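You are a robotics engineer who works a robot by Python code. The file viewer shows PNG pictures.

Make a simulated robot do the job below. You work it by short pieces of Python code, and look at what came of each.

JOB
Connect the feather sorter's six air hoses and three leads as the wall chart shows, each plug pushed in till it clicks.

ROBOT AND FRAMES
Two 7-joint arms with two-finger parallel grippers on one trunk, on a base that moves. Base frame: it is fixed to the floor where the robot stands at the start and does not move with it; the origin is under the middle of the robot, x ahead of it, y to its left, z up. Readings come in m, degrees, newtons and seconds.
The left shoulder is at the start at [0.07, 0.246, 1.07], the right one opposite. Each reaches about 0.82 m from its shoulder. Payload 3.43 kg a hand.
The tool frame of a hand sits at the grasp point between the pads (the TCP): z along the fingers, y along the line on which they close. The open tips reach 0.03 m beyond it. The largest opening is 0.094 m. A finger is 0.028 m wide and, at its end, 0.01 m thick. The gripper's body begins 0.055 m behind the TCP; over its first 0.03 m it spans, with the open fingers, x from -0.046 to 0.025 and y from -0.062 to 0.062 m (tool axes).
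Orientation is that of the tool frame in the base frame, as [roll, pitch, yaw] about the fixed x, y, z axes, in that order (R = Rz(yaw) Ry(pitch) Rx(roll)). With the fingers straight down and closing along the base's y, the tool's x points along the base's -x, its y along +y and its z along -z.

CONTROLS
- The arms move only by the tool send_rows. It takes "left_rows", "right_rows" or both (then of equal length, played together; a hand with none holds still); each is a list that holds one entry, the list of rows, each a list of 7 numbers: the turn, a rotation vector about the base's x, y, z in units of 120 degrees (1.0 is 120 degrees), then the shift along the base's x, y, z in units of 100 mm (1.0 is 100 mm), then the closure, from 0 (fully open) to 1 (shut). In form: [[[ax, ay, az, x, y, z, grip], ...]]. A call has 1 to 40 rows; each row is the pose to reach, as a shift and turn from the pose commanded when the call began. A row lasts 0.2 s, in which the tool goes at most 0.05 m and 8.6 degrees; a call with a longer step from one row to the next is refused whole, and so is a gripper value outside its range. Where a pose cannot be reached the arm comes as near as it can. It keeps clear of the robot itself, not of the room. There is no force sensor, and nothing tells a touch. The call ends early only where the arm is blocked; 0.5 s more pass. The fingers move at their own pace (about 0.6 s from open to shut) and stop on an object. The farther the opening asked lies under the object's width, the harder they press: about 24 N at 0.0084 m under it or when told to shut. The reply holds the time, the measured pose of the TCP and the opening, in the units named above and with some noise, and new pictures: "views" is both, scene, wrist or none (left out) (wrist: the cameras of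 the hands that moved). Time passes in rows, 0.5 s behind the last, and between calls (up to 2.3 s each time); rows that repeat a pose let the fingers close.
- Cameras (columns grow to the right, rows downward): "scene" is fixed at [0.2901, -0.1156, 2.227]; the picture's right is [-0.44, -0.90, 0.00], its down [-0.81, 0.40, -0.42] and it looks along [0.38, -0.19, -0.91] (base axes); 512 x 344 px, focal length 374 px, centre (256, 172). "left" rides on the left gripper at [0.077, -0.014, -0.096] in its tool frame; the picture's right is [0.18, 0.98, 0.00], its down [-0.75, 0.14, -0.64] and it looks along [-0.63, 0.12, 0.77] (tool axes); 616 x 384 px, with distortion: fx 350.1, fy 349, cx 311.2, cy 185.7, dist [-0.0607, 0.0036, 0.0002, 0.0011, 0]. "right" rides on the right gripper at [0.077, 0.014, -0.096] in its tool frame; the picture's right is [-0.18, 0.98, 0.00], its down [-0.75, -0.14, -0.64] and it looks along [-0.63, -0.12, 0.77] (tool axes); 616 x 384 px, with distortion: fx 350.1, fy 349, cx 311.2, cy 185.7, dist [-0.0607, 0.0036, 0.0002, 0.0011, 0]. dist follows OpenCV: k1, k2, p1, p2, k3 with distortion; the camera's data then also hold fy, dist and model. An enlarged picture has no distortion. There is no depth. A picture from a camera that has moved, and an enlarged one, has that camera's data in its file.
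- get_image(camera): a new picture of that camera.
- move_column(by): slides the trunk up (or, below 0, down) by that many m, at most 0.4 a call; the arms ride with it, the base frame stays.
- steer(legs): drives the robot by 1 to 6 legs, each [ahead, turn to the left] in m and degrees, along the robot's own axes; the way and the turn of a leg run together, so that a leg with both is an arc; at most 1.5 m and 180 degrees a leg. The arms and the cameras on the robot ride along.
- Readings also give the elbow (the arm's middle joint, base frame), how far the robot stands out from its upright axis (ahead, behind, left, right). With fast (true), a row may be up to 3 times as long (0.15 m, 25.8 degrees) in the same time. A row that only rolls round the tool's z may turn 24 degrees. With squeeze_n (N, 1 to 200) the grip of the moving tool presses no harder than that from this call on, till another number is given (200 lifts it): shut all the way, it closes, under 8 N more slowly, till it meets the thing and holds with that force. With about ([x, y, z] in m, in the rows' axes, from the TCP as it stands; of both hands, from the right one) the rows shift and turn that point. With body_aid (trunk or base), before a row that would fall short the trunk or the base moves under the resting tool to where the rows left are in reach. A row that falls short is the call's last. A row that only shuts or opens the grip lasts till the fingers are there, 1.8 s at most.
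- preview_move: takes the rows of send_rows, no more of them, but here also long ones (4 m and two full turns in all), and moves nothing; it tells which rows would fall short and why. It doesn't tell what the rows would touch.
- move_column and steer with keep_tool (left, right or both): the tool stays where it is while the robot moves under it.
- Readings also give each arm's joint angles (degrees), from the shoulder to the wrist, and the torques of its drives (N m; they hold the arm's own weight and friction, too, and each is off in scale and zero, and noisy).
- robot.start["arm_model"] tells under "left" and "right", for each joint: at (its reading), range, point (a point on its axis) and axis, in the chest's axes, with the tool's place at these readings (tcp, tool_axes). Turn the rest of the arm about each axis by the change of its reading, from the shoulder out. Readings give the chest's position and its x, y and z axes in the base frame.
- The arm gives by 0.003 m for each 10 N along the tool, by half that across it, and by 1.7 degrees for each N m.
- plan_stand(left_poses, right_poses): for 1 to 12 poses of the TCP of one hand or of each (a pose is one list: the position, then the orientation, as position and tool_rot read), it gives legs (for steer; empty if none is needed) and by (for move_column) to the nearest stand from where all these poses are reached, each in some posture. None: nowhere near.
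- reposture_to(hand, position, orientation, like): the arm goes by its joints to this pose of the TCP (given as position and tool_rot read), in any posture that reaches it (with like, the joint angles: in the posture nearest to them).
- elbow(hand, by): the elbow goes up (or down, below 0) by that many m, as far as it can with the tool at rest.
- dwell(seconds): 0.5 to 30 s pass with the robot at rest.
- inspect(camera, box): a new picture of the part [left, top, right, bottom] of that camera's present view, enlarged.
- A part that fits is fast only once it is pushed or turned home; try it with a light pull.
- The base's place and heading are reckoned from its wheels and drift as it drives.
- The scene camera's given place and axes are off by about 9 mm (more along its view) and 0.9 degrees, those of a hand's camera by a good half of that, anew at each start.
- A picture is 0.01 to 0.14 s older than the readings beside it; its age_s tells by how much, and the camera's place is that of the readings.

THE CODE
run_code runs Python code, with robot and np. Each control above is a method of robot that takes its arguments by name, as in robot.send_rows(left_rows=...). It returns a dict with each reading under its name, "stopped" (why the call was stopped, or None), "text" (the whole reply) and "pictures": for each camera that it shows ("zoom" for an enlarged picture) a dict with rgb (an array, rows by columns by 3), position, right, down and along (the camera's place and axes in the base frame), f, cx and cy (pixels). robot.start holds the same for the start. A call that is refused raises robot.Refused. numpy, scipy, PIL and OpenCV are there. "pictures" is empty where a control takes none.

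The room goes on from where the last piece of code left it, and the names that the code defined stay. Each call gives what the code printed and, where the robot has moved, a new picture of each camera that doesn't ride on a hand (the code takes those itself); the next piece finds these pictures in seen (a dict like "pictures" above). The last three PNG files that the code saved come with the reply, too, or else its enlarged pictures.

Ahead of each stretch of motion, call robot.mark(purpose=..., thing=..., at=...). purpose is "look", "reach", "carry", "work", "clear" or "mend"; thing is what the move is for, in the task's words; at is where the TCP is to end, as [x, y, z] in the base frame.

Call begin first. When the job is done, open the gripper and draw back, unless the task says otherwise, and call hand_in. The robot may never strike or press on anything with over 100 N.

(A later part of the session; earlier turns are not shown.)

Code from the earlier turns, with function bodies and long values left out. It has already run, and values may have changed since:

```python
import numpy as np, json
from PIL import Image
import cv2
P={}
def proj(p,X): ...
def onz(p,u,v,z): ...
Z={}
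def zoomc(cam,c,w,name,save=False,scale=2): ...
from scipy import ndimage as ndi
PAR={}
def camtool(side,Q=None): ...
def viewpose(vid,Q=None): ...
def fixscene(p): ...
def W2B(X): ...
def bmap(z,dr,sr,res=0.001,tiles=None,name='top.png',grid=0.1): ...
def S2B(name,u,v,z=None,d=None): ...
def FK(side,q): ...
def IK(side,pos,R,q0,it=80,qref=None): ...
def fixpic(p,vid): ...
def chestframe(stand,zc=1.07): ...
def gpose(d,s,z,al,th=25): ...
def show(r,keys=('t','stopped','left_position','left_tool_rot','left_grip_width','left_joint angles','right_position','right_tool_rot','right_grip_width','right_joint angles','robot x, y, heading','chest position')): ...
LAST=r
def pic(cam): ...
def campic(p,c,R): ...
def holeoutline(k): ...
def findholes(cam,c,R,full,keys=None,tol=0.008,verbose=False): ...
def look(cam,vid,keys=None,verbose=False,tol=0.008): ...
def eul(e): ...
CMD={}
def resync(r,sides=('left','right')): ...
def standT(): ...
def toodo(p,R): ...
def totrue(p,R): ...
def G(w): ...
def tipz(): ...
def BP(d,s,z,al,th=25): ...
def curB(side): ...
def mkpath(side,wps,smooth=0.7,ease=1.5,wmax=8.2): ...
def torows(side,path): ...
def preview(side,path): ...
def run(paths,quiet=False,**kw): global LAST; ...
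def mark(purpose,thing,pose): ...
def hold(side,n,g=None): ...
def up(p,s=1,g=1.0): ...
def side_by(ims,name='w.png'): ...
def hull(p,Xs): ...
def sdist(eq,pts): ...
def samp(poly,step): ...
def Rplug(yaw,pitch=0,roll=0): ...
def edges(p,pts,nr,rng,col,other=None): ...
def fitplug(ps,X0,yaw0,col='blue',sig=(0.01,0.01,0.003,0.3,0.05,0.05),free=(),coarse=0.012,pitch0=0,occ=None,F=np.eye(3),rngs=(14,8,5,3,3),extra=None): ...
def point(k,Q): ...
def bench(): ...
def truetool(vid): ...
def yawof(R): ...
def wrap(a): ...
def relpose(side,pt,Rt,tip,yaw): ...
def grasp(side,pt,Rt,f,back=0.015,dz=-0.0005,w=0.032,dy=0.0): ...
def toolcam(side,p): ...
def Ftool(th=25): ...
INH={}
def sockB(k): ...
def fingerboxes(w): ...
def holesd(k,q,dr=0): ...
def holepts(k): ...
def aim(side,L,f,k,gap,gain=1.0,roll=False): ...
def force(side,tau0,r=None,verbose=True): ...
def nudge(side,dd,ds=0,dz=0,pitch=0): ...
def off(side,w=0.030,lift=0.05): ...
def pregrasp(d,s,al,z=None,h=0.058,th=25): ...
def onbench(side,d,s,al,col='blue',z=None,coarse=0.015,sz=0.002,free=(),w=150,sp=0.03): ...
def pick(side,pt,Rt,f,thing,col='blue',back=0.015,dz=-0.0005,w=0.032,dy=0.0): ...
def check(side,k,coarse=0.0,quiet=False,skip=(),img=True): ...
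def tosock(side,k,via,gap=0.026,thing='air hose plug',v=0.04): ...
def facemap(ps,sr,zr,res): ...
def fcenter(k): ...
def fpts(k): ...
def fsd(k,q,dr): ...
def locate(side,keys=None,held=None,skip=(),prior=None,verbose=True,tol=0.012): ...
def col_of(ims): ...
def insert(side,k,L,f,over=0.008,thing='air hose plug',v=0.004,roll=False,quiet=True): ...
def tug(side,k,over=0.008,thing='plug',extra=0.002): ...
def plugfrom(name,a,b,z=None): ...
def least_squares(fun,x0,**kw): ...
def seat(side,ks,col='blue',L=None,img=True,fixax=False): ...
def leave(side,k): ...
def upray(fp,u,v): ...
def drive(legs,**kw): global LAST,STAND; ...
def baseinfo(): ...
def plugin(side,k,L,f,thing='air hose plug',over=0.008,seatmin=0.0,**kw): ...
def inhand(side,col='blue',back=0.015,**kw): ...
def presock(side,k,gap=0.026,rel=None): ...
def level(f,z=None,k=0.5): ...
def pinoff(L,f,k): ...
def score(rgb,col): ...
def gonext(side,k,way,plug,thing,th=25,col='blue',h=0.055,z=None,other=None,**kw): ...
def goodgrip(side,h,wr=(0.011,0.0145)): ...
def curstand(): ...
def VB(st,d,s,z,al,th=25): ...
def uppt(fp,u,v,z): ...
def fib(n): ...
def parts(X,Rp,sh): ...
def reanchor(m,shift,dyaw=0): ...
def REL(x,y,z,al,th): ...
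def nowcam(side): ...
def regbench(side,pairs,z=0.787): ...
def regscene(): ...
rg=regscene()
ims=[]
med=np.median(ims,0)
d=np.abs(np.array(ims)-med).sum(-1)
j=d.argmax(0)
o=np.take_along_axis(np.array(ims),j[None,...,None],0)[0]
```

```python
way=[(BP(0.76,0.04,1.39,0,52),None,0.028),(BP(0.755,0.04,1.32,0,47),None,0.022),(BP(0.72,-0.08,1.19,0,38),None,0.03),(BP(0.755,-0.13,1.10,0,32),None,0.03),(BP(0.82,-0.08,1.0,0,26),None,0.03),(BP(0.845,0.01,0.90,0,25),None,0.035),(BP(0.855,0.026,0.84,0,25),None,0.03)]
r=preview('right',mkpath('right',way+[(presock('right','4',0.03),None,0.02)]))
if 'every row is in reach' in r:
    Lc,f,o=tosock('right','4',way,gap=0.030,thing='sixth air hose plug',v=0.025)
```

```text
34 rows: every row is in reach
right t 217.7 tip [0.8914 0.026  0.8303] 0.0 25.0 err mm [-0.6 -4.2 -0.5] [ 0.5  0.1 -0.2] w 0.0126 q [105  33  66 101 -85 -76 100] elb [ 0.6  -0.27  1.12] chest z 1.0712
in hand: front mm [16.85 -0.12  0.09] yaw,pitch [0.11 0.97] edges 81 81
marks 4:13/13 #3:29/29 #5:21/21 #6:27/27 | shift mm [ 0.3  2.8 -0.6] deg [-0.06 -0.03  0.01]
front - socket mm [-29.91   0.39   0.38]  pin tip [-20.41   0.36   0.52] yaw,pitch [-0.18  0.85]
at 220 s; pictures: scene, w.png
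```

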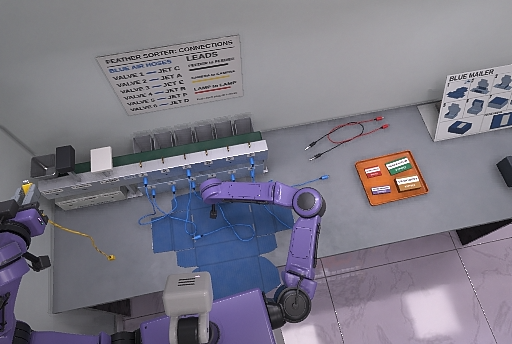

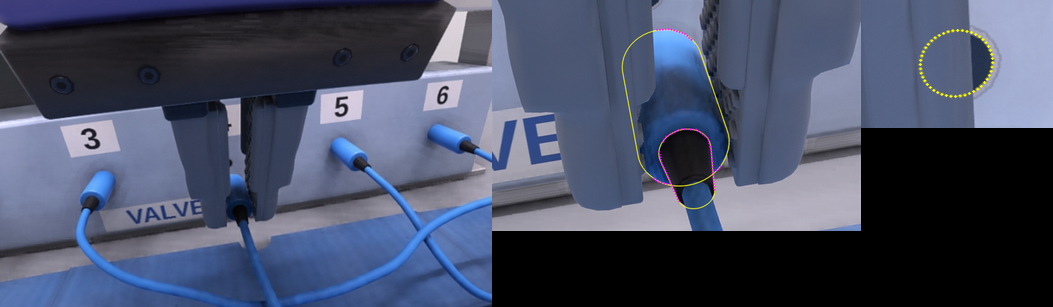

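```python
def plugin(side,k,L,f,thing='air hose plug',over=0.0085,seatmin=-0.0001,**kw):
    L,f,o=insert(side,k,L,f,over=over,thing=thing,**kw)
    print('tips from face mm',round(-W2B(L['p']+L['R'][:,2]*tipz()-point(k,PAR))[0]*1e3,1))
    if o[0]>seatmin: return tug(side,k,over=over,thing=thing,extra=0.0025)
    print('NOT HOME');return False
plugin('right','4',Lc,f)
bmap(0.787,(0.58,0.96),(-0.35,0.3),0.0006,grid=0.05)
```

```text
right t 222.7 tip [0.9298 0.0255 0.8299] 0.2 25.0 err mm [-8.4 -3.9  0.6] [ 0.4  1.2 -0.1] w 0.0126 q [102  30  68  92 -82 -76  92] elb [ 0.61 -0.26  1.12] chest z 1.0728
push N (d,s,z) [20.   4.5 -1.5] res [ 0.87  0.23 -0.29 -0.71  0.11  0.05 -0.14]
front - socket mm [ 0.07  0.08 -0.02] (axis-corrected depth) pin tip [9.76 0.09 0.32] yaw,pitch [0.06 2.09]
tips from face mm 17.2
pull N 0.1 front - socket mm [ 0.03  0.07 -0.08] (axis-corrected depth) pin tip [9.8  0.06 0.34] yaw,pitch [-0.1   2.54]
HOLDS
at 224 s; pictures: scene, w.png, top.png
```

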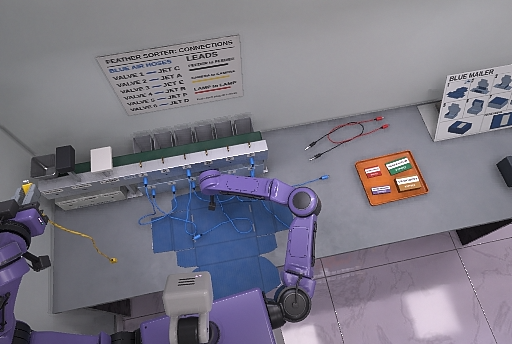

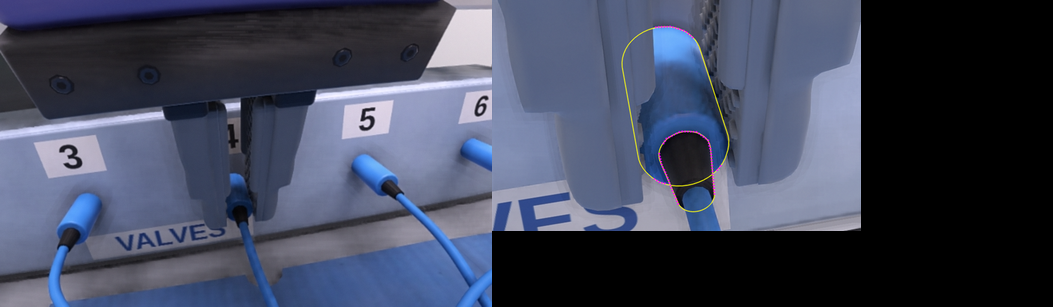

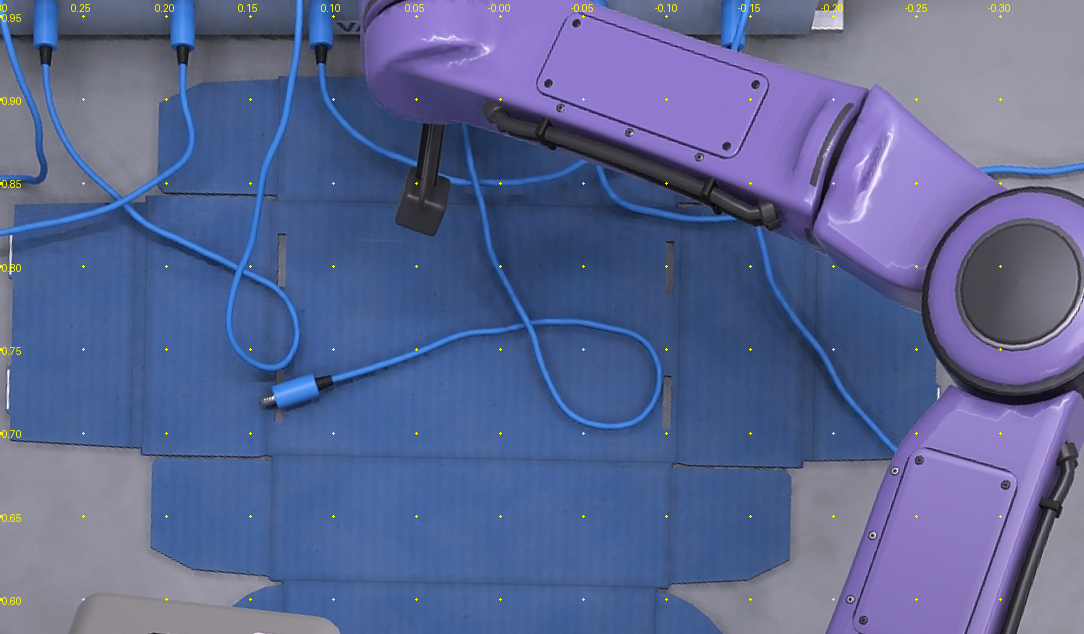

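```python
ok=tug('right','4',over=0,extra=0.0025)
def plugin(side,k,L,f,thing='air hose plug',over=0.0085,seatmin=-0.0001,extra=0.0035,**kw):
    L,f,o=insert(side,k,L,f,over=over,thing=thing,**kw)
    print('tips from face mm',round(-W2B(L['p']+L['R'][:,2]*tipz()-point(k,PAR))[0]*1e3,1))
    if o[0]>seatmin: return tug(side,k,over=over,thing=thing,extra=extra)
    print('NOT HOME');return False
CARD=0.7905
if ok: res=gonext('right','4',[(BP(0.79,0.03,0.90,45,22),G(0.032),0.04)],(0.724,0.121,108),"free plug of valve 4's hose",th=20,z=CARD)
```

```text
pull N 5.1 front - socket mm [-0.08  0.05 -0.1 ] (axis-corrected depth) pin tip [9.72 0.05 0.38] yaw,pitch [-0.04  2.87]
HOLDS
19 rows: every row is in reach
right t 229.2 tip [0.7304 0.1012 0.8422] 108.0 20.0 err mm [-1.1 -3.2 -2.2] [-0.2  0.1 -0.2] w 0.0315 q [ 94  39  82 112 -55 -79 -11] elb [ 0.59 -0.3   1.08] chest z 1.0681
plug centre [0.7227 0.1236 0.7909] al 108.0 pitch 1.4 edges 210 210
at 229 s; pictures: scene, w.png
```

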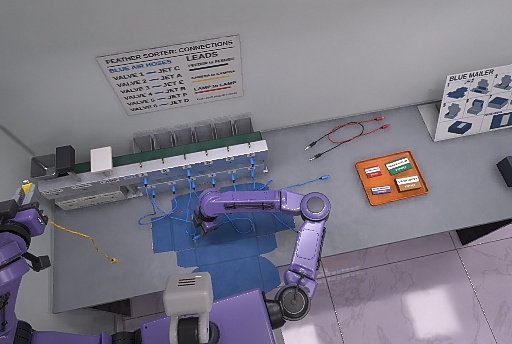

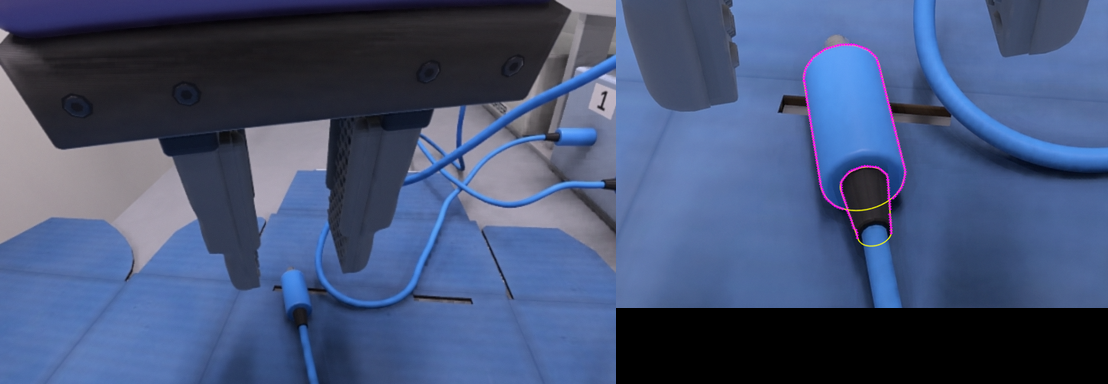

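```python
pt,Rt,f=res
h=pick('right',pt,Rt,level(f,z=CARD),"free plug of valve 4's hose",back=0.018,dz=0.0002,w=0.021,dy=0.0005)
Image.open('w.png').save('w0.png')
if goodgrip('right',h):
    Lc,f,o=tosock('right','B',[(BP(0.722,0.108,0.84,104,20),None,0.025),(BP(0.74,0.10,0.93,55,20),None,0.04),(BP(0.82,0.175,0.965,6,20),None,0.04)])
```

```text
right t 231.1 tip [0.7235 0.1211 0.7911] 108.1 20.0 err mm [ 1.4 -2.4 -0.4] [-0.1  0.2 -0.2] w 0.0124 q [ 87  35  81 109 -64 -75 -10] elb [ 0.6  -0.27  1.05] chest z 1.0702
in hand: front mm [17.14 -0.24 -1.04] yaw,pitch [0.06 1.23] edges 84 83
right t 235.3 tip [0.8954 0.186  0.946 ] 0.0 20.0 err mm [ 0.2 -3.1 -1.5] [ 0.4 -0.  -0. ] w 0.0124 q [116   1  68  70 -51 -86  95] elb [ 0.6  -0.11  1.19] chest z 1.0715
in hand: front mm [17.48 -0.19 -1.01] yaw,pitch [0.12 1.85] edges 85 85
marks B:19/19 D:48/48 #1:54/54 #2:46/46 #3:54/54 #4:40/41 #5:37/37 #A:27/27 #C:25/25 #D:28/28 | shift mm [-2.2  2.9  0.1] deg [-0.09 -0.05  0.03]
front - socket mm [-26.58   1.46  -0.88]  pin tip [-17.08   1.45  -0.59] yaw,pitch [-0.07  1.78]
at 235 s; pictures: scene, w0.png, w.png
```

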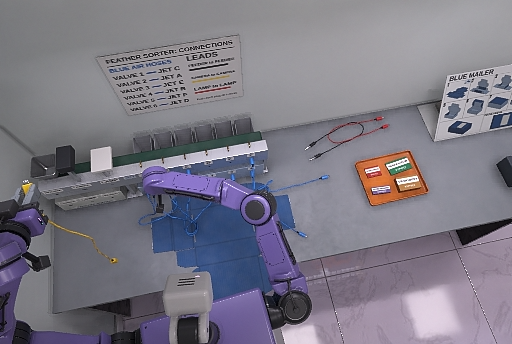

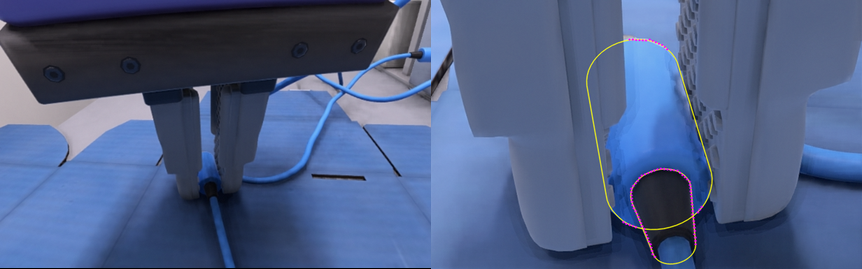

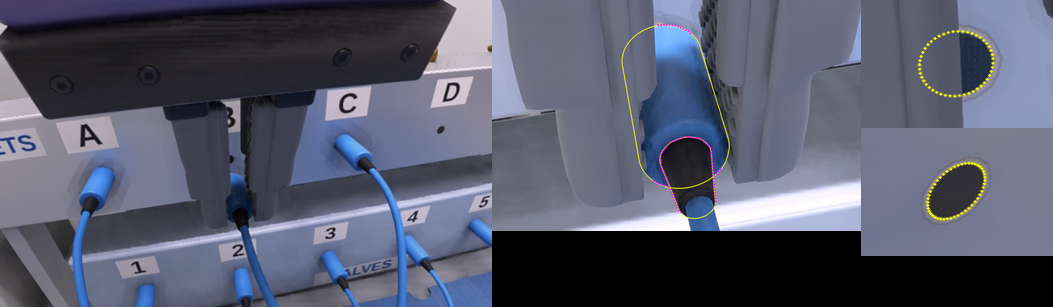

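```python
plugin('right','B',Lc,f)
bmap(0.787,(0.58,0.98),(-0.5,0.1),0.0006,grid=0.05)
```

```text
right t 237.2 tip [0.9305 0.1845 0.9472] 0.1 19.1 err mm [-8.7 -2.4 -1.1] [ 0.5  1.1 -0.2] w 0.0124 q [112  -3  68  57 -48 -89  87] elb [ 0.6  -0.09  1.17] chest z 1.0705
push N (d,s,z) [16.8  3.6  1.5] res [ 1.04  0.28 -0.75 -0.05  0.07  0.05 -0.04]
front - socket mm [0.36 0.02 0.2 ] (axis-corrected depth) pin tip [9.78 0.03 0.16] yaw,pitch [ 0.08 -0.23]
tips from face mm 16.9
pull N 4.8 front - socket mm [ 0.28 -0.01  0.26] (axis-corrected depth) pin tip [9.63 0.02 0.39] yaw,pitch [0.18 0.82]
HOLDS
at 238 s; pictures: scene, w.png, top.png
```

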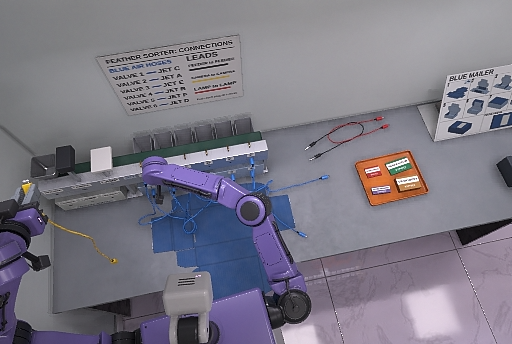

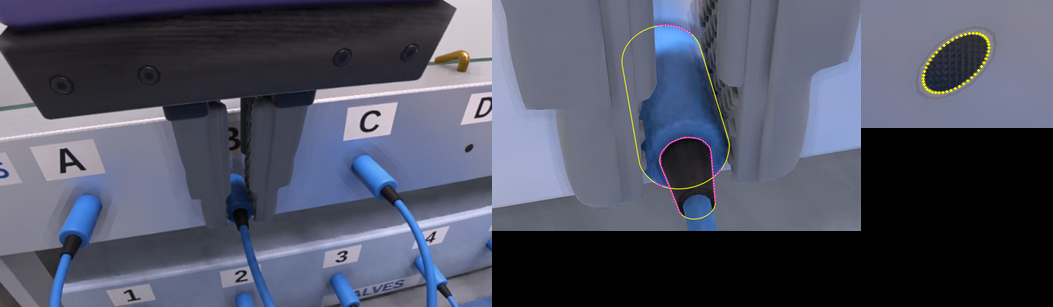

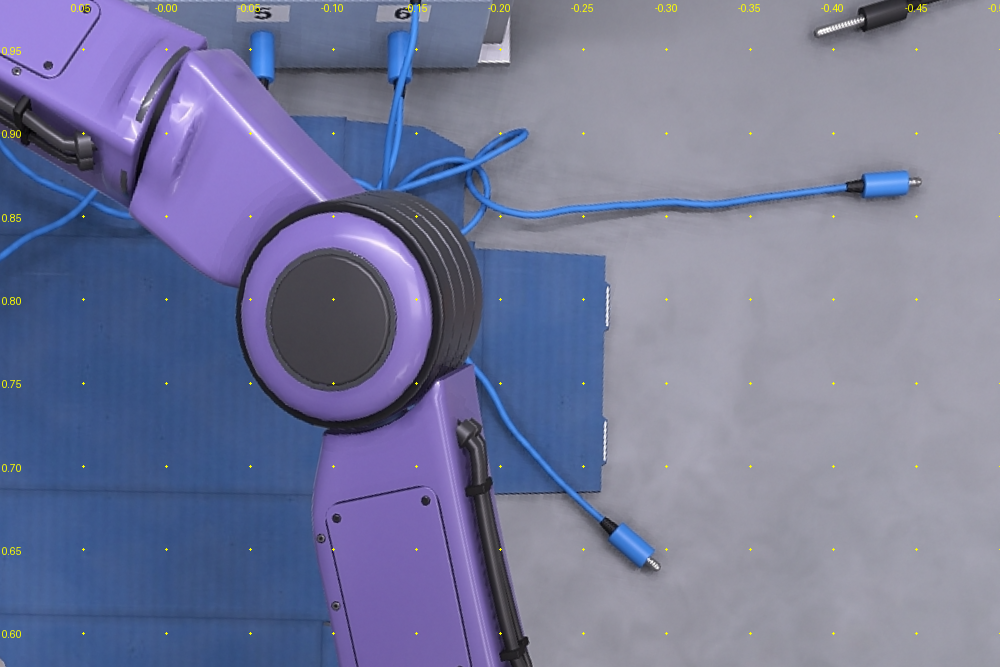

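```python
res=gonext('right','B',[(BP(0.80,0.02,1.02,-20,20),G(0.032),0.045),(BP(0.82,-0.32,0.94,-75,20),None,0.045)],(0.869,-0.431,-87),"free plug of valve 6's hose",th=20)
```

```text
21 rows: every row is in reach
right t 243.8 tip [ 0.8679 -0.4102  0.8387] -87.0 20.0 err mm [ 1.6 -4.7 -2.7] [ 0.1 -0.3  0.1] w 0.0314 q [129  60  30  83 -62 -88 132] elb [ 0.5  -0.39  1.15] chest z 1.0717
plug centre [ 0.8646 -0.4327  0.7877] al -85.8 pitch 1.5 edges 216 215
at 244 s; pictures: scene, w.png
```

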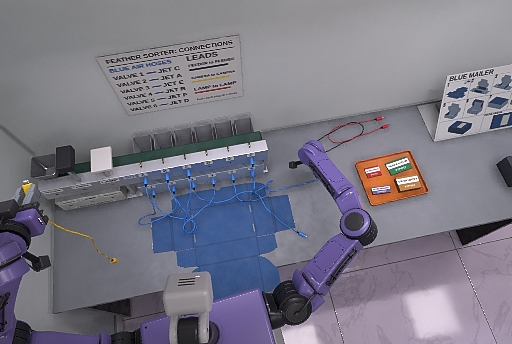

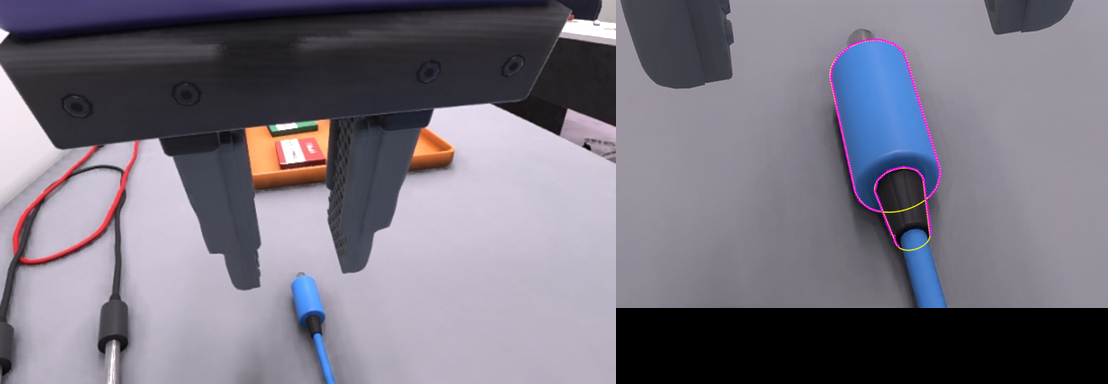

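```python
pt,Rt,f=res
h=pick('right',pt,Rt,level(f),"free plug of valve 6's hose",back=0.018,dz=0.0002)
if goodgrip('right',h):
    Lc,f,o=tosock('right','D',[(BP(0.858,-0.415,0.83,-82,20),None,0.025),(BP(0.80,-0.25,0.93,-40,20),None,0.04),(BP(0.80,-0.08,0.96,-10,20),None,0.035),(BP(0.835,0.015,0.95,0,20),None,0.03)],v=0.03)
```

```text
right t 245.7 tip [ 0.8632 -0.4246  0.7879] -85.8 20.0 err mm [-0.2 -2.3 -0.1] [ 0.1 -0.1 -0. ] w 0.0126 q [122  61  30  81 -67 -80 129] elb [ 0.5  -0.39  1.13] chest z 1.0714
in hand: front mm [18.05 -0.01  1.09] yaw,pitch [-0.04  0.81] edges 79 79
right t 250.1 tip [0.8945 0.026  0.9439] 0.0 20.0 err mm [ 0.4 -3.2 -1.9] [ 0.   0.4 -0.1] w 0.0126 q [125  28  59  95 -55 -79  87] elb [ 0.58 -0.25  1.21] chest z 1.0716
in hand: front mm [18.51 -0.1   0.92] yaw,pitch [-0.1   1.28] edges 79 79
marks D:18/18 E:48/48 #2:54/54 #3:54/54 #4:41/41 #5:54/54 #6:54/54 #C:23/23 #E:23/23 #F:27/27 | shift mm [-0.8  3.4  0.3] deg [-0.12 -0.05 -0.02]
front - socket mm [-25.     1.08  -1.1 ]  pin tip [-15.5    1.04  -0.93] yaw,pitch [-0.23  1.03]
at 250 s; pictures: scene, w.png
```

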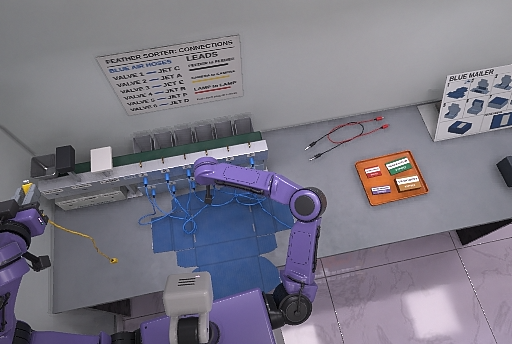

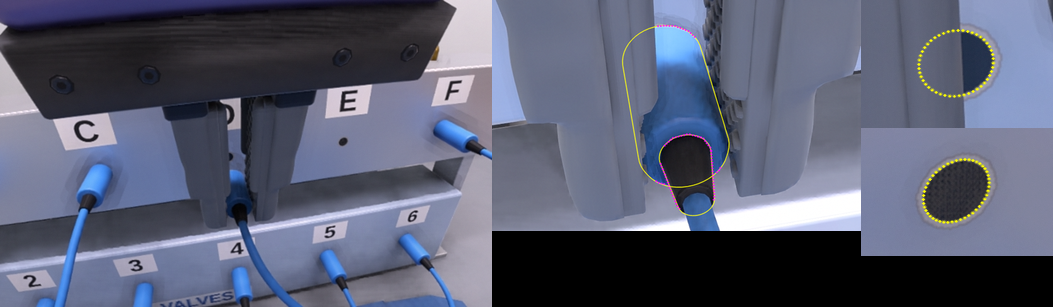

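```python
if plugin('right','D',Lc,f):
    Image.open('w.png').save('w0.png')
    res=gonext('right','D',[(BP(0.76,-0.12,1.0,-55,17),G(0.032),0.045)],(0.653,-0.279,-131),"free plug of valve 3's hose",th=15)
```

```text
right t 252.2 tip [0.928  0.0248 0.945 ] 0.2 19.8 err mm [-7.7 -3.5 -0.2] [ 0.4  1.  -0.1] w 0.0127 q [122  26  60  86 -53 -81  82] elb [ 0.58 -0.24  1.2 ] chest z 1.0714
push N (d,s,z) [15.8  1.5  0.7] res [ 0.49 -0.1  -0.48 -0.81  0.11  0.03 -0.14]
front - socket mm [0.3  0.15 0.41] (axis-corrected depth) pin tip [9.45 0.17 0.47] yaw,pitch [0.09 0.38]
tips from face mm 18.6
pull N 5.7 front - socket mm [0.31 0.13 0.39] (axis-corrected depth) pin tip [9.48 0.15 0.53] yaw,pitch [0.13 0.81]
HOLDS
22 rows: every row is in reach
right t 258.5 tip [ 0.6637 -0.2667  0.8401] -131.0 15.0 err mm [ 0.2 -3.3 -1.5] [-0.2 -0.2 -0.2] w 0.0319 q [166  26 -13 131 -35 -56 172] elb [ 0.44 -0.29  1.31] chest z 1.0707
plug centre [ 0.6517 -0.2775  0.7876] al -131.7 pitch 0.7 edges 218 218
at 258 s; pictures: scene, w0.png, w.png
```

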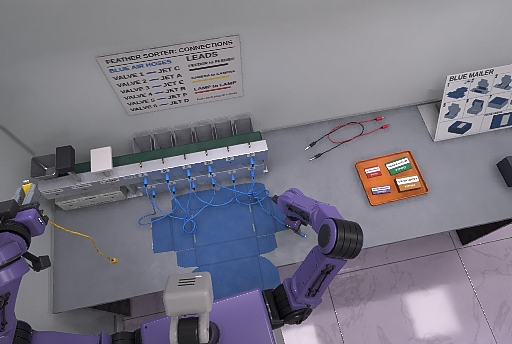

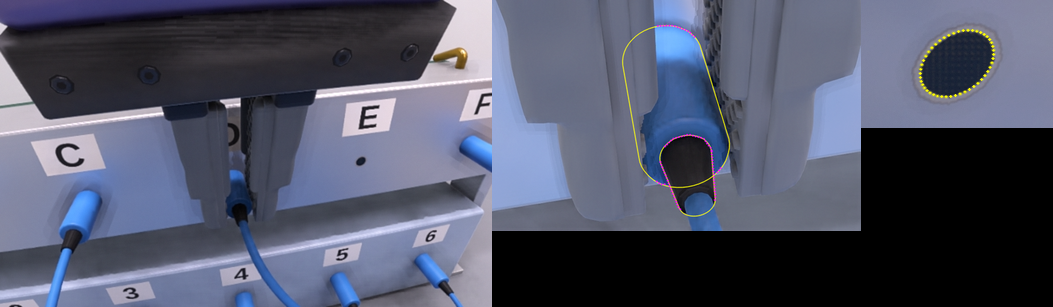

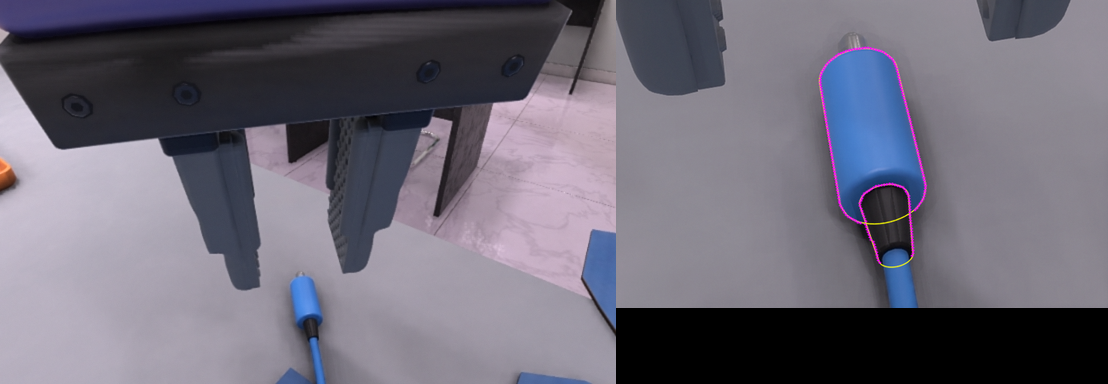

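```python
pt,Rt,f=res;f=dict(f,yaw=f['yaw']+np.radians(0.8))
h=pick('right',pt,Rt,level(f),"free plug of valve 3's hose",back=0.018,dz=0.0)
if goodgrip('right',h):
    Lc,f,o=tosock('right','E',[(BP(0.662,-0.27,0.83,-122,15),None,0.02),(BP(0.73,-0.17,0.92,-58,15),None,0.04),(BP(0.82,-0.065,0.952,-4,15),None,0.035)],v=0.03)
```

```text
right t 260.4 tip [ 0.6542 -0.271   0.7874] -130.7 15.0 err mm [ 1.8 -2.4 -0.9] [-0.1 -0.1  0. ] w 0.0126 q [153  17 -15 131 -33 -37 163] elb [ 0.49 -0.24  1.3 ] chest z 1.0708
in hand: front mm [18.34 -0.14  1.39] yaw,pitch [0.17 0.73] edges 81 81
right t 263.0 tip [ 0.8942 -0.054   0.9436] 0.0 15.0 err mm [-172.3 -136.3  -45. ] [  0.3   0.1 -72.4] w 0.0126 q [170 -18  -8 133  20 -40  75] elb [ 0.41 -0.07  1.34] chest z 1.0706
in hand: front mm [18.38 -0.09  1.4 ] yaw,pitch [0.16 0.92] edges 79 79
marks  | shift mm [0. 0. 0.] deg [0. 0. 0.]
front - socket mm [-216.15 -157.49  -42.58]  pin tip [-213.26 -166.54  -42.44] yaw,pitch [-72.25   0.84]
at 263 s; pictures: scene, w.png
```

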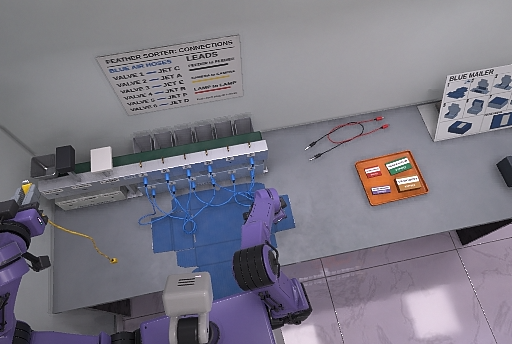

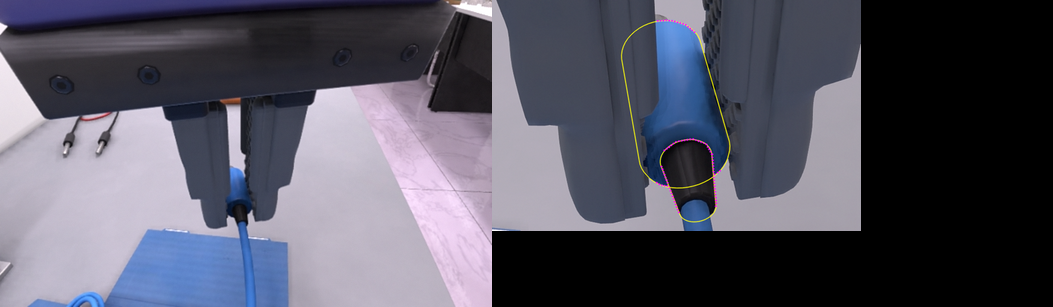

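```python
print(LAST['text']);print([k for k in LAST])
g_=CMD['right'][2];resync(LAST,['right']);print(curB('right'))
path=mkpath('right',[(BP(0.80,-0.11,0.93,-35,15),None,0.035),(presock('right','E',0.05),None,0.03),(presock('right','E',0.03),None,0.012)]);r=preview('right',path)
side_by([Image.new('RGB',(8,8))])
```

```text
t: 263.0
left_position: [0.6914, 0.2088, 1.474]
left_tool_rot: [178.9, 60.1, 169.3]
left_grip_width: 0.0169
left_joint angles: [158.5, 44.4, 95.7, 78.1, -40.6, -128.8, 80.2]
left_joint torques: [6.6, -4.28, 4.05, -2.59, -0.68, 0.03, -0.03]
left_elbow: [0.4811, 0.4091, 1.2826]
right_position: [0.5837, -0.3563, 0.9256]
right_tool_rot: [179.8, 14.7, 93.1]
right_grip_width: 0.0126
right_joint angles: [169.7, -18.1, -8.4, 133.0, 19.5, -40.0, 75.2]
right_joint torques: [9.62, 2.38, -2.22, -4.29, -0.17, 0.23, 0.09]
right_elbow: [0.376, -0.1708, 1.3361]
right hand out of reach, approached as far as the arm can: row 10 (row 10: the arm would meet the robot's body; short by 0.015 m and 7.0 degrees)
right joints allow a turn about the tool's z of: [0.0, -250.0]
trunk travel left (down, up): [-0.651, 0.189]
robot x, y, heading: [0.2575, 0.015, -10.0]
stands out: [0.434, 0.272, 0.496, 0.341]
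chest position: [0.2571, 0.0141, 1.0706]
chest axes: [[0.9849, -0.1734, -0.0001], [0.1734, 0.9849, 0.0007], [0.0, -0.0008, 1.0]]
['stopped', 'text', 't', 'left_position', 'left_tool_rot', 'left_grip_width', 'left_joint angles', 'left_joint torques', 'left_elbow', 'right_position', 'right_tool_rot', 'right_grip_width', 'right_joint angles', 'right_joint torques', 'right_elbow', 'right hand out of reach, approached as far as the arm can', "right joints allow a turn about the tool's z of", 'trunk travel left (down, up)', 'robot x, y, heading', 'stands out', 'chest position', 'chest axes', 'pictures']
(array([ 0.7156, -0.1954,  0.8986]), np.float64(-72.4), np.float64(14.8))
13 rows: right hand would fall short: row 2 (row 2: the arm would meet the robot's body; short by 0.023 m and 7.0 degrees; another posture of the arm reaches the last pose; with body_aid the robot looks for a place from which the rows are in reach)
at 263 s; pictures: scene, w.png
```

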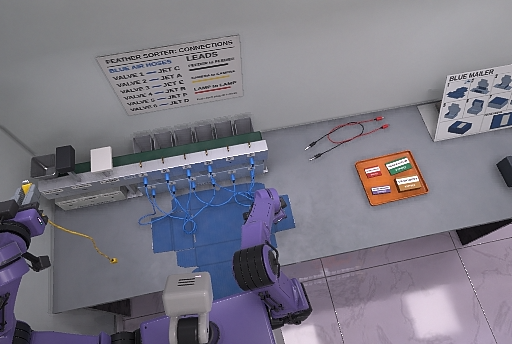

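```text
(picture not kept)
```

```python
_run=run
def run(paths,quiet=False,**kw):
    global LAST
    N=max(len(p) for p in paths.values());paths={s:list(p)+[p[-1]]*(N-len(p)) for s,p in paths.items()}
    for i in range(0,N,40):
        r=_run({s:p[i:i+40] for s,p in paths.items()},quiet=quiet or i+40<N,**kw)
        bad=[k for k in r if 'out of reach' in k]
        if bad:
            print('SHORT',[(k,r[k]) for k in bad]);resync(r,list(paths));raise RuntimeError('fell short')
    return r
for nm,via in dict(a=[(BP(0.80,-0.215,0.90,-60,15),None,0.035),(BP(0.825,-0.12,0.94,-20,15),None,0.03)],b=[(BP(0.79,-0.25,0.90,-50,15),None,0.035),(BP(0.825,-0.15,0.94,-10,15),None,0.03)]).items():
    r=preview('right',mkpath('right',via+[(presock('right','E',0.05),None,0.03),(presock('right','E',0.026),None,0.012),(presock('right','E',-0.008),None,0.012)]))
    if 'every row is in reach' in r: VIA=via;break
side_by([Image.new('RGB',(8,8))])
```

```text
17 rows: every row is in reach
at 263 s; pictures: scene, w.png
```

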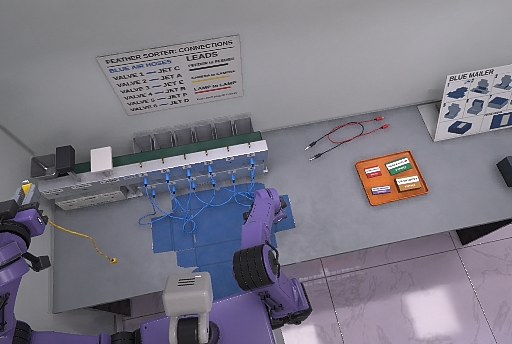

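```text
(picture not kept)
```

```python
mark('carry','air hose plug to socket E',presock('right','E'))
r=run({'right':mkpath('right',VIA+[(presock('right','E',0.05),None,0.025)])})
e=np.linalg.norm(np.array(r['right_position'])-CMD['right'][0])
if e>0.005: resync(r,['right']);print('resynced')
pre=presock('right','E');path=mkpath('right',[(pre,None,0.012)]);run({'right':path+[path[-1]]});Lc,f,o=check('right','E',coarse=0.002)
```

```text
right t 266.1 tip [ 0.8701 -0.054   0.9436] 0.0 15.0 err mm [ 0.1 -0.7  2.3] [-0.1 -0.1  0.2] w 0.0126 q [156   1  11 102  -2 -47  35] elb [ 0.48 -0.15  1.32] chest z 1.0703
right t 267.4 tip [ 0.8941 -0.054   0.9436] 0.0 15.0 err mm [-0.6  0.6 -0.2] [-0.   0.1  0.1] w 0.0126 q [152   1  11  96  -1 -50  35] elb [ 0.5  -0.15  1.31] chest z 1.0703
in hand: front mm [18.5  -0.13  1.4 ] yaw,pitch [0.12 1.21] edges 80 80
marks E:34/34 #3:54/54 #4:54/54 #5:46/46 #6:54/54 #F:21/21 | shift mm [-0.9  3.4 -2.1] deg [-0.06 -0.07  0.03]
front - socket mm [-25.09   4.39   0.47]  pin tip [-15.6    4.42   0.68] yaw,pitch [0.18 1.26]
at 267 s; pictures: scene, w.png
```

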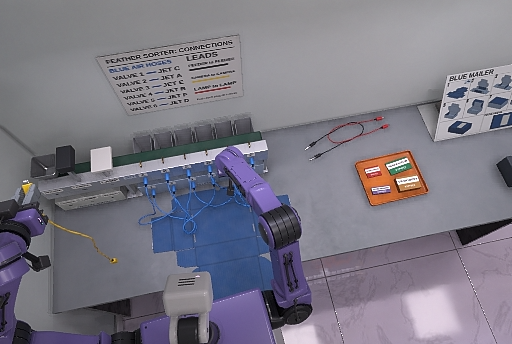

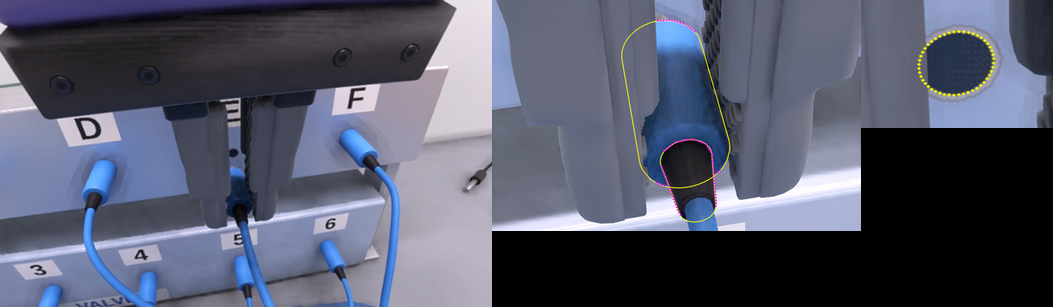

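```python
plugin('right','E',Lc,f)
def elbows(side,pose,zc=None,n=25):
    c=np.array(LAST['chest position']);A=np.array(LAST['chest axes']).T
    if zc: c=c.copy();c[2]=zc
    p=A.T@(pose[0]-c);R=A.T@pose[1];rng=np.random.default_rng(0);out=[]
    for i in range(n):
        q,e=IK(side,p,R,[rng.uniform(90,170),rng.uniform(-10,90),rng.uniform(-30,110),80,rng.uniform(-80,20),-80,60],it=40)
        if e<2e-4 and q[5]<0 and q[0]>60 and q[2]<115: out.append((W2B(totrue(c+A@FK(side,q)[2][3],np.eye(3))[0]),q))
    if not out: return None
    a=min(out,key=lambda o:o[0][1]);b=max(out,key=lambda o:o[0][1]);return a[0].round(2),a[1].round(0),b[0].round(2)
for zc in(1.07,1.2):
    for w in[(0.70,0.30,1.335,0,45),(0.72,0.42,1.2,0,35),(0.78,0.51,1.07,0,27),(0.85,0.57,0.95,0,25),(0.90,0.583,0.83,0,25)]: print(zc,w,elbows('left',BP(*w),zc))
print(S2B('zs1',200,600,z=0.78))
```

```text
right t 269.4 tip [ 0.9277 -0.0583  0.9432] -0.2 14.6 err mm [-8.2  0.5 -0.6] [0.2 0.7 0.3] w 0.0127 q [146   2  11  88   0 -55  34] elb [ 0.52 -0.15  1.3 ] chest z 1.0698
push N (d,s,z) [16.4  1.6  2.5] res [-0.08 -0.22 -0.06 -0.09  0.01 -0.01  0.07]
front - socket mm [0.01 0.04 0.51] (axis-corrected depth) pin tip [9.12 0.08 0.8 ] yaw,pitch [0.25 1.78]
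tips from face mm 18.7
pull N 7.4 front - socket mm [-0.14  0.03  0.29] (axis-corrected depth) pin tip [9.17 0.05 0.74] yaw,pitch [0.1 2.7]
HOLDS
1.07 (0.7, 0.3, 1.335, 0, 45) (array([0.39, 0.52, 1.29]), array([ 170.,   44.,   73.,   96.,  -25., -114.,   84.]), array([0.45, 0.53, 1.27]))
1.07 (0.72, 0.42, 1.2, 0, 35) (array([0.38, 0.6 , 1.2 ]), array([ 170.,   67.,   58.,  113.,  -33., -112.,   74.]), array([0.43, 0.61, 1.16]))
1.07 (0.78, 0.51, 1.07, 0, 27) (array([0.38, 0.62, 1.16]), array([170.,  73.,  34., 109., -47., -96.,  53.]), array([0.41, 0.63, 1.1 ]))
1.07 (0.85, 0.57, 0.95, 0, 25) (array([0.44, 0.55, 1.25]), array([160.,  44.,   2.,  95., -33., -50.,  14.]), array([0.43, 0.62, 1.09]))
1.07 (0.9, 0.583, 0.83, 0, 25) (array([0.52, 0.55, 1.19]), array([133.,  44.,  12.,  81., -36., -37.,   7.]), array([0.47, 0.61, 1.05]))
1.2 (0.7, 0.3, 1.335, 0, 45) (array([0.38, 0.57, 1.38]), array([170.,  57.,  66., 124., -39., -99.,  89.]), array([0.45, 0.58, 1.33]))
1.2 (0.72, 0.42, 1.2, 0, 35) (array([0.37, 0.63, 1.25]), array([ 170.,   83.,   45.,  133.,  -53., -103.,   76.]), array([0.38, 0.63, 1.22]))
1.2 (0.78, 0.51, 1.07, 0, 27) (array([0.37, 0.63, 1.23]), array([170.,  84.,  19., 119., -69., -84.,  52.]), array([0.37, 0.63, 1.21]))
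1.2 (0.85, 0.57, 0.95, 0, 25) (array([0.49, 0.56, 1.35]), array([143.,  45.,   1.,  96., -43., -29.,  11.]), array([0.43, 0.62, 1.19]))
1.2 (0.9, 0.583, 0.83, 0, 25) (array([0.56, 0.55, 1.25]), array([110.,  43.,  18.,  72., -36., -24.,  -1.]), array([0.49, 0.59, 1.15]))
[0.917  0.6716 0.78  ]
at 271 s; pictures: scene, w.png
```

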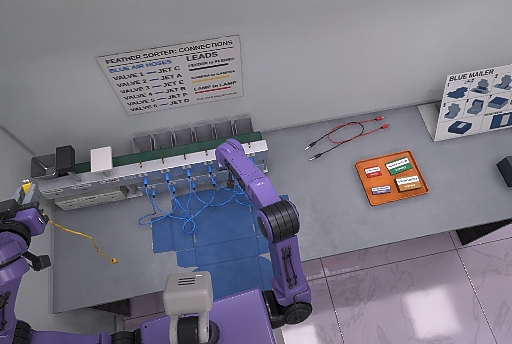

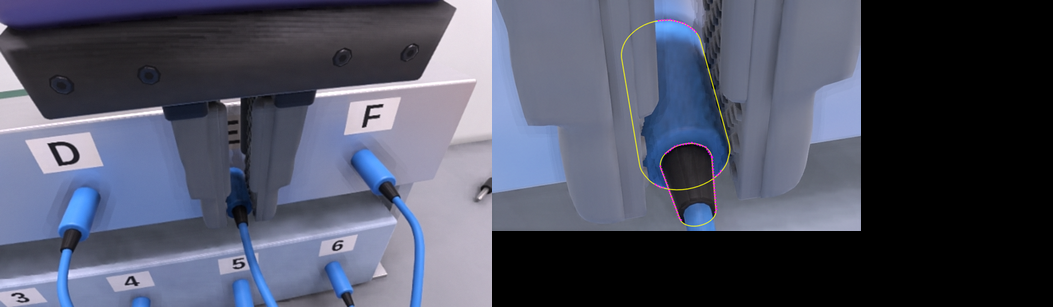

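```python
def elbowsAt(side,st,w,zc=1.07,n=25):
    c,A=chestframe(st,zc);pose=gpose(*w);p=A.T@(pose[0]-c);R=A.T@pose[1];rng=np.random.default_rng(0);out=[]
    for i in range(n):
        q,e=IK(side,p,R,[rng.uniform(90,170),rng.uniform(-10,90),rng.uniform(-30,110),80,rng.uniform(-80,20),-80,60],it=40)
        if e<2e-4 and q[5]<0 and q[0]>40 and q[2]<115: out.append((W2B(c+A@FK(side,q)[2][3]),q))
    if not out: return None
    a=min(out,key=lambda o:o[0][1]);b=max(out,key=lambda o:o[0][1]);return a[0].round(2),a[1].round(0),b[0].round(2),b[1].round(0)
st=(0.305,0.09,-27)
for w in[(0.703,0.393,1.46,4,60),(0.70,0.30,1.335,0,45),(0.72,0.42,1.2,0,35),(0.78,0.51,1.07,0,27),(0.85,0.57,0.95,0,25),(0.90,0.583,0.83,0,25)]: print(w,elbowsAt('left',st,w))
st=(0.25,0.10,-27)
for w in[(0.703,0.393,1.46,4,60),(0.70,0.30,1.335,0,45),(0.72,0.42,1.2,0,35),(0.78,0.51,1.07,0,27),(0.85,0.57,0.95,0,25),(0.90,0.583,0.83,0,25)]: print(w,elbowsAt('left',st,w))
side_by([Image.new('RGB',(8,8))])
```

```text
(0.703, 0.393, 1.46, 4, 60) None
(0.7, 0.3, 1.335, 0, 45) None
(0.72, 0.42, 1.2, 0, 35) None
(0.78, 0.51, 1.07, 0, 27) (array([0.52, 0.23, 1.35]), array([170., -11., -83., 120.,  58., -69., -54.]), array([0.47, 0.56, 1.01]), array([ 120.,  126.,  113.,  120.,  -27., -152.,   79.]))
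(0.85, 0.57, 0.95, 0, 25) (array([0.55, 0.5 , 0.9 ]), array([ 165.,  133.,   75.,  109.,  -54., -164.,   66.]), array([0.45, 0.56, 1.02]), array([ 110.,  130.,   96.,  109.,  -63., -108.,   39.]))
(0.9, 0.583, 0.83, 0, 25) (array([0.55, 0.46, 0.86]), array([ 170.,  143.,   64.,  100.,  -95., -127.,   28.]), array([0.47, 0.57, 1.05]), array([ 98., 124.,  80., 100., -76., -74.,  24.]))
(0.703, 0.393, 1.46, 4, 60) None
(0.7, 0.3, 1.335, 0, 45) None
(0.72, 0.42, 1.2, 0, 35) None
(0.78, 0.51, 1.07, 0, 27) (array([0.49, 0.56, 1.  ]), array([ 139.,  116.,   95.,  114.,  -28., -164.,   90.]), array([0.45, 0.58, 1.04]), array([ 113.,  119.,  112.,  114.,  -41., -137.,   69.]))
(0.85, 0.57, 0.95, 0, 25) (array([0.52, 0.51, 0.92]), array([ 170.,  127.,   65.,  101.,  -69., -148.,   55.]), array([0.44, 0.58, 1.04]), array([ 107.,  120.,   94.,  101.,  -66., -103.,   39.]))
(0.9, 0.583, 0.83, 0, 25) (array([0.51, 0.5 , 0.89]), array([ 170.,  133.,   54.,   90.,  -97., -115.,   27.]), array([0.47, 0.58, 1.07]), array([ 91., 113.,  83.,  90., -73., -69.,  24.]))
at 271 s; pictures: w.png
```

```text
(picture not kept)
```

```python
way=[(BP(0.685,0.27,1.39,0,52),None,0.028),(BP(0.69,0.27,1.32,0,47),None,0.02),(BP(0.765,0.33,1.19,0,37),None,0.03),(BP(0.83,0.35,1.02,0,25),None,0.03)]
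for w in[(0.69,0.27,1.32,0,47),(0.765,0.33,1.19,0,37),(0.83,0.35,1.02,0,25)]: print(elbows('left',BP(*w)))
pl=mkpath('left',way);r=preview('left',pl)
o_,a=off('right');rest=REL(0.45,-0.27,1.06,-20,25);r2=preview('right',mkpath('right',[(a,G(0.03),0.025),(rest,G(0.032),0.04)]))
if 'every row is in reach' in r and 'every row is in reach' in r2:
    w0=leave('right','E');mark('carry','yellow camera lead to the lower CAMERA socket',presock('left','Cl'))
    run({'right':mkpath('right',[w0,(rest,G(0.032),0.04)]),'left':pl})
    bmap(0.787,(0.55,0.96),(-0.25,0.68),0.0008,grid=0.05)
```

```text
(array([0.39, 0.52, 1.3 ]), array([ 170.,   43.,   75.,  102.,  -28., -110.,   89.]), array([0.45, 0.53, 1.27]))
(array([0.4 , 0.55, 1.27]), array([170.,  49.,  52., 111., -37., -91.,  73.]), array([0.48, 0.57, 1.19]))
(array([0.44, 0.44, 1.33]), array([168.,  20.,  16., 110., -23., -49.,  39.]), array([0.51, 0.58, 1.13]))
22 rows: every row is in reach
8 rows: every row is in reach
right t 276.4 tip [ 0.7766 -0.1442  1.06  ] -15.6 25.0 err mm [0.  0.  0.6] [-0.  -0.1  0.4] w 0.0316 q [170  55  38 123 -42 -96  99] elb [ 0.41 -0.38  1.24] chest z 1.0685
left t 276.4 tip [0.83 0.35 1.02] 0.0 25.0 err mm [-1.3 -2.2  1.5] [ 0.3 -0.3 -0.2] w 0.0169 q [ 117   57   84  110  -58 -101   80] elb [0.44 0.57 1.15] chest z 1.0685
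at 277 s; pictures: scene, top.png
```

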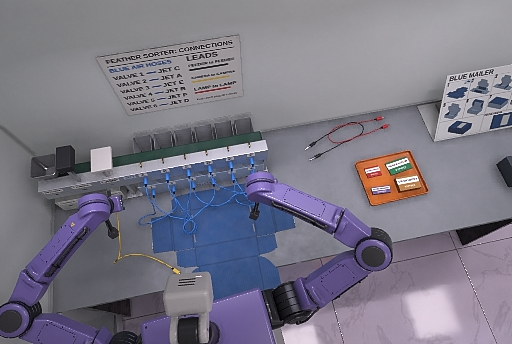

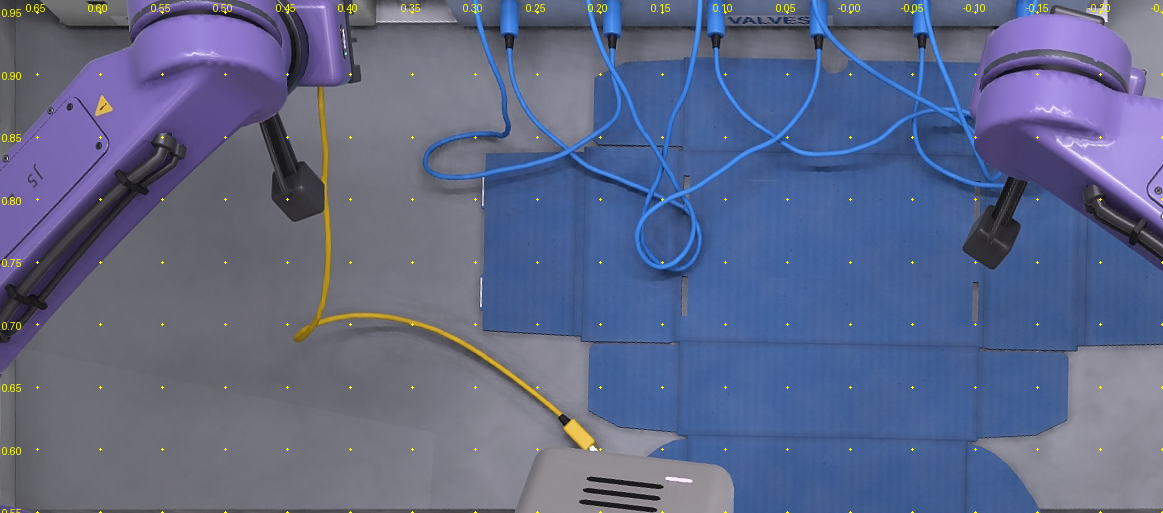

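```python
r=robot.elbow(hand='left',by=0.15);LAST=r;print(W2B(totrue(np.array(r['left_elbow']),np.eye(3))[0]),r['left_joint angles'],r['stopped'],(W2B(np.array(r['left_position'])-CMD['left'][0])*1e3).round(1))
way=[(BP(0.85,0.50,0.90,0,25),None,0.035),(BP(0.865,0.578,0.84,0,25),None,0.03)]
r=preview('left',mkpath('left',way+[(presock('left','Cl',0.03),None,0.02),(presock('left','Cl',-0.01),None,0.02)]))
if 'every row is in reach' in r and W2B(np.array(LAST['left_elbow']))[2]>1.25:
    Lc,f,o=tosock('left','Cl',way,gap=0.032,thing='yellow camera plug',v=0.025)
```

```text
[0.4452 0.4997 1.2961] [161.4, 34.7, 28.2, 110.3, -41.3, -61.2, 55.6] None [-1.4 -2.8  2. ]
14 rows: every row is in reach
left t 281.8 tip [0.8894 0.581  0.832 ] 0.0 25.0 err mm [-2.4 -2.   0.3] [ 0.3 -0.3 -0.2] w 0.0169 q [132  54  22  85 -54 -44  19] elb [0.43 0.57 1.17] chest z 1.0702
in hand: front mm [18.51  0.27 -3.05] yaw,pitch [-0.01  0.56] edges 106 106
marks Ll:44/48(+0.07) Cl:29/33(-0.05) #Ll:38/39 | shift mm [-1.8  1.9 -0.7] deg [-0.01  0.01  0.12]
front - socket mm [-34.11  -1.77   0.98]  pin tip [-22.12  -1.78   1.15] yaw,pitch [-0.06  0.77]
at 282 s; pictures: scene, w.png
```

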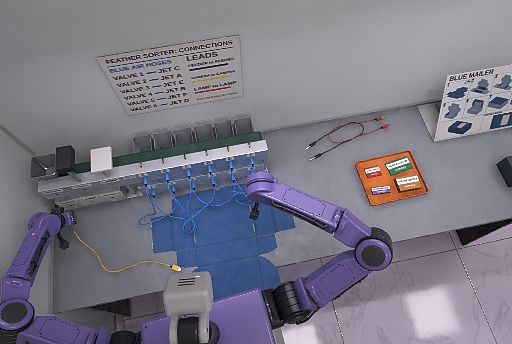

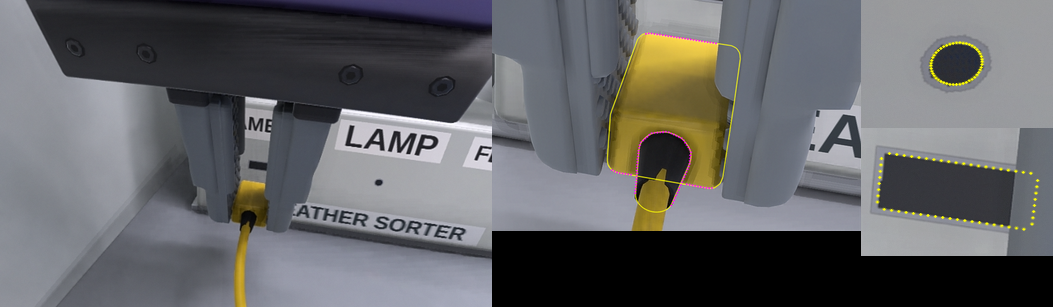

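```python
c,R=viewpose('L2');z=campic(Z['pl'],c,R)
a1=facemap([campic(P['L2'],c,R)],(sockB('Cl')[1]-0.015,sockB('Cl')[1]+0.015),(sockB('Cl')[2]-0.008,sockB('Cl')[2]+0.008),0.00005)
def prof(a,res,half):
    g=ndi.gaussian_filter(a.astype(float).mean(2),2);h,w=g.shape;gx=np.diff(g[h//2-20:h//2+20].mean(0));gy=np.diff(g[:,w//2-80:w//2].mean(1))
    return [round((half[0]-(i+.5)*res)*1e3,2) for i in(gx.argmin(),gx.argmax())],[round((half[1]-(i+.5)*res)*1e3,2) for i in(gy.argmin(),gy.argmax())]
print('L2',prof(a1,0.00005,(0.015,0.008)))
L=locate('left',held=INH['left'],skip=('Cl',));ct,Rc=camtool('left');c,R=L['p']+L['R']@ct,L['R']@Rc
z=campic(zoomc('left',proj(campic(L['full'],c,R),point('Cl',PAR)),104,'tmp'),c,R)
a2=facemap([z],(sockB('Cl')[1]-0.015,sockB('Cl')[1]+0.015),(sockB('Cl')[2]-0.008,sockB('Cl')[2]+0.008),0.00005);print('now',prof(a2,0.00005,(0.015,0.008)))
f=inhand('left','yellow',prev=INH['left'],coarse=0)
side_by([Image.fromarray(a1),Image.fromarray(a2)],'w0.png');side_by([up(f['ims'][0],1.6,0.8)])
```

```text
L2 ([np.float64(6.52), np.float64(-6.98)], [np.float64(2.72), np.float64(-3.02)])
marks Ll:46/48(+0.06) #Ll:38/38 | shift mm [-0.5  1.5 -1.2] deg [-0.04  0.03  0.03]
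now ([np.float64(6.52), np.float64(13.02)], [np.float64(2.92), np.float64(-2.77)])
in hand: front mm [18.57  0.26 -3.09] yaw,pitch [-0.01  0.58] edges 106 106
at 282 s; pictures: w0.png, w.png
```

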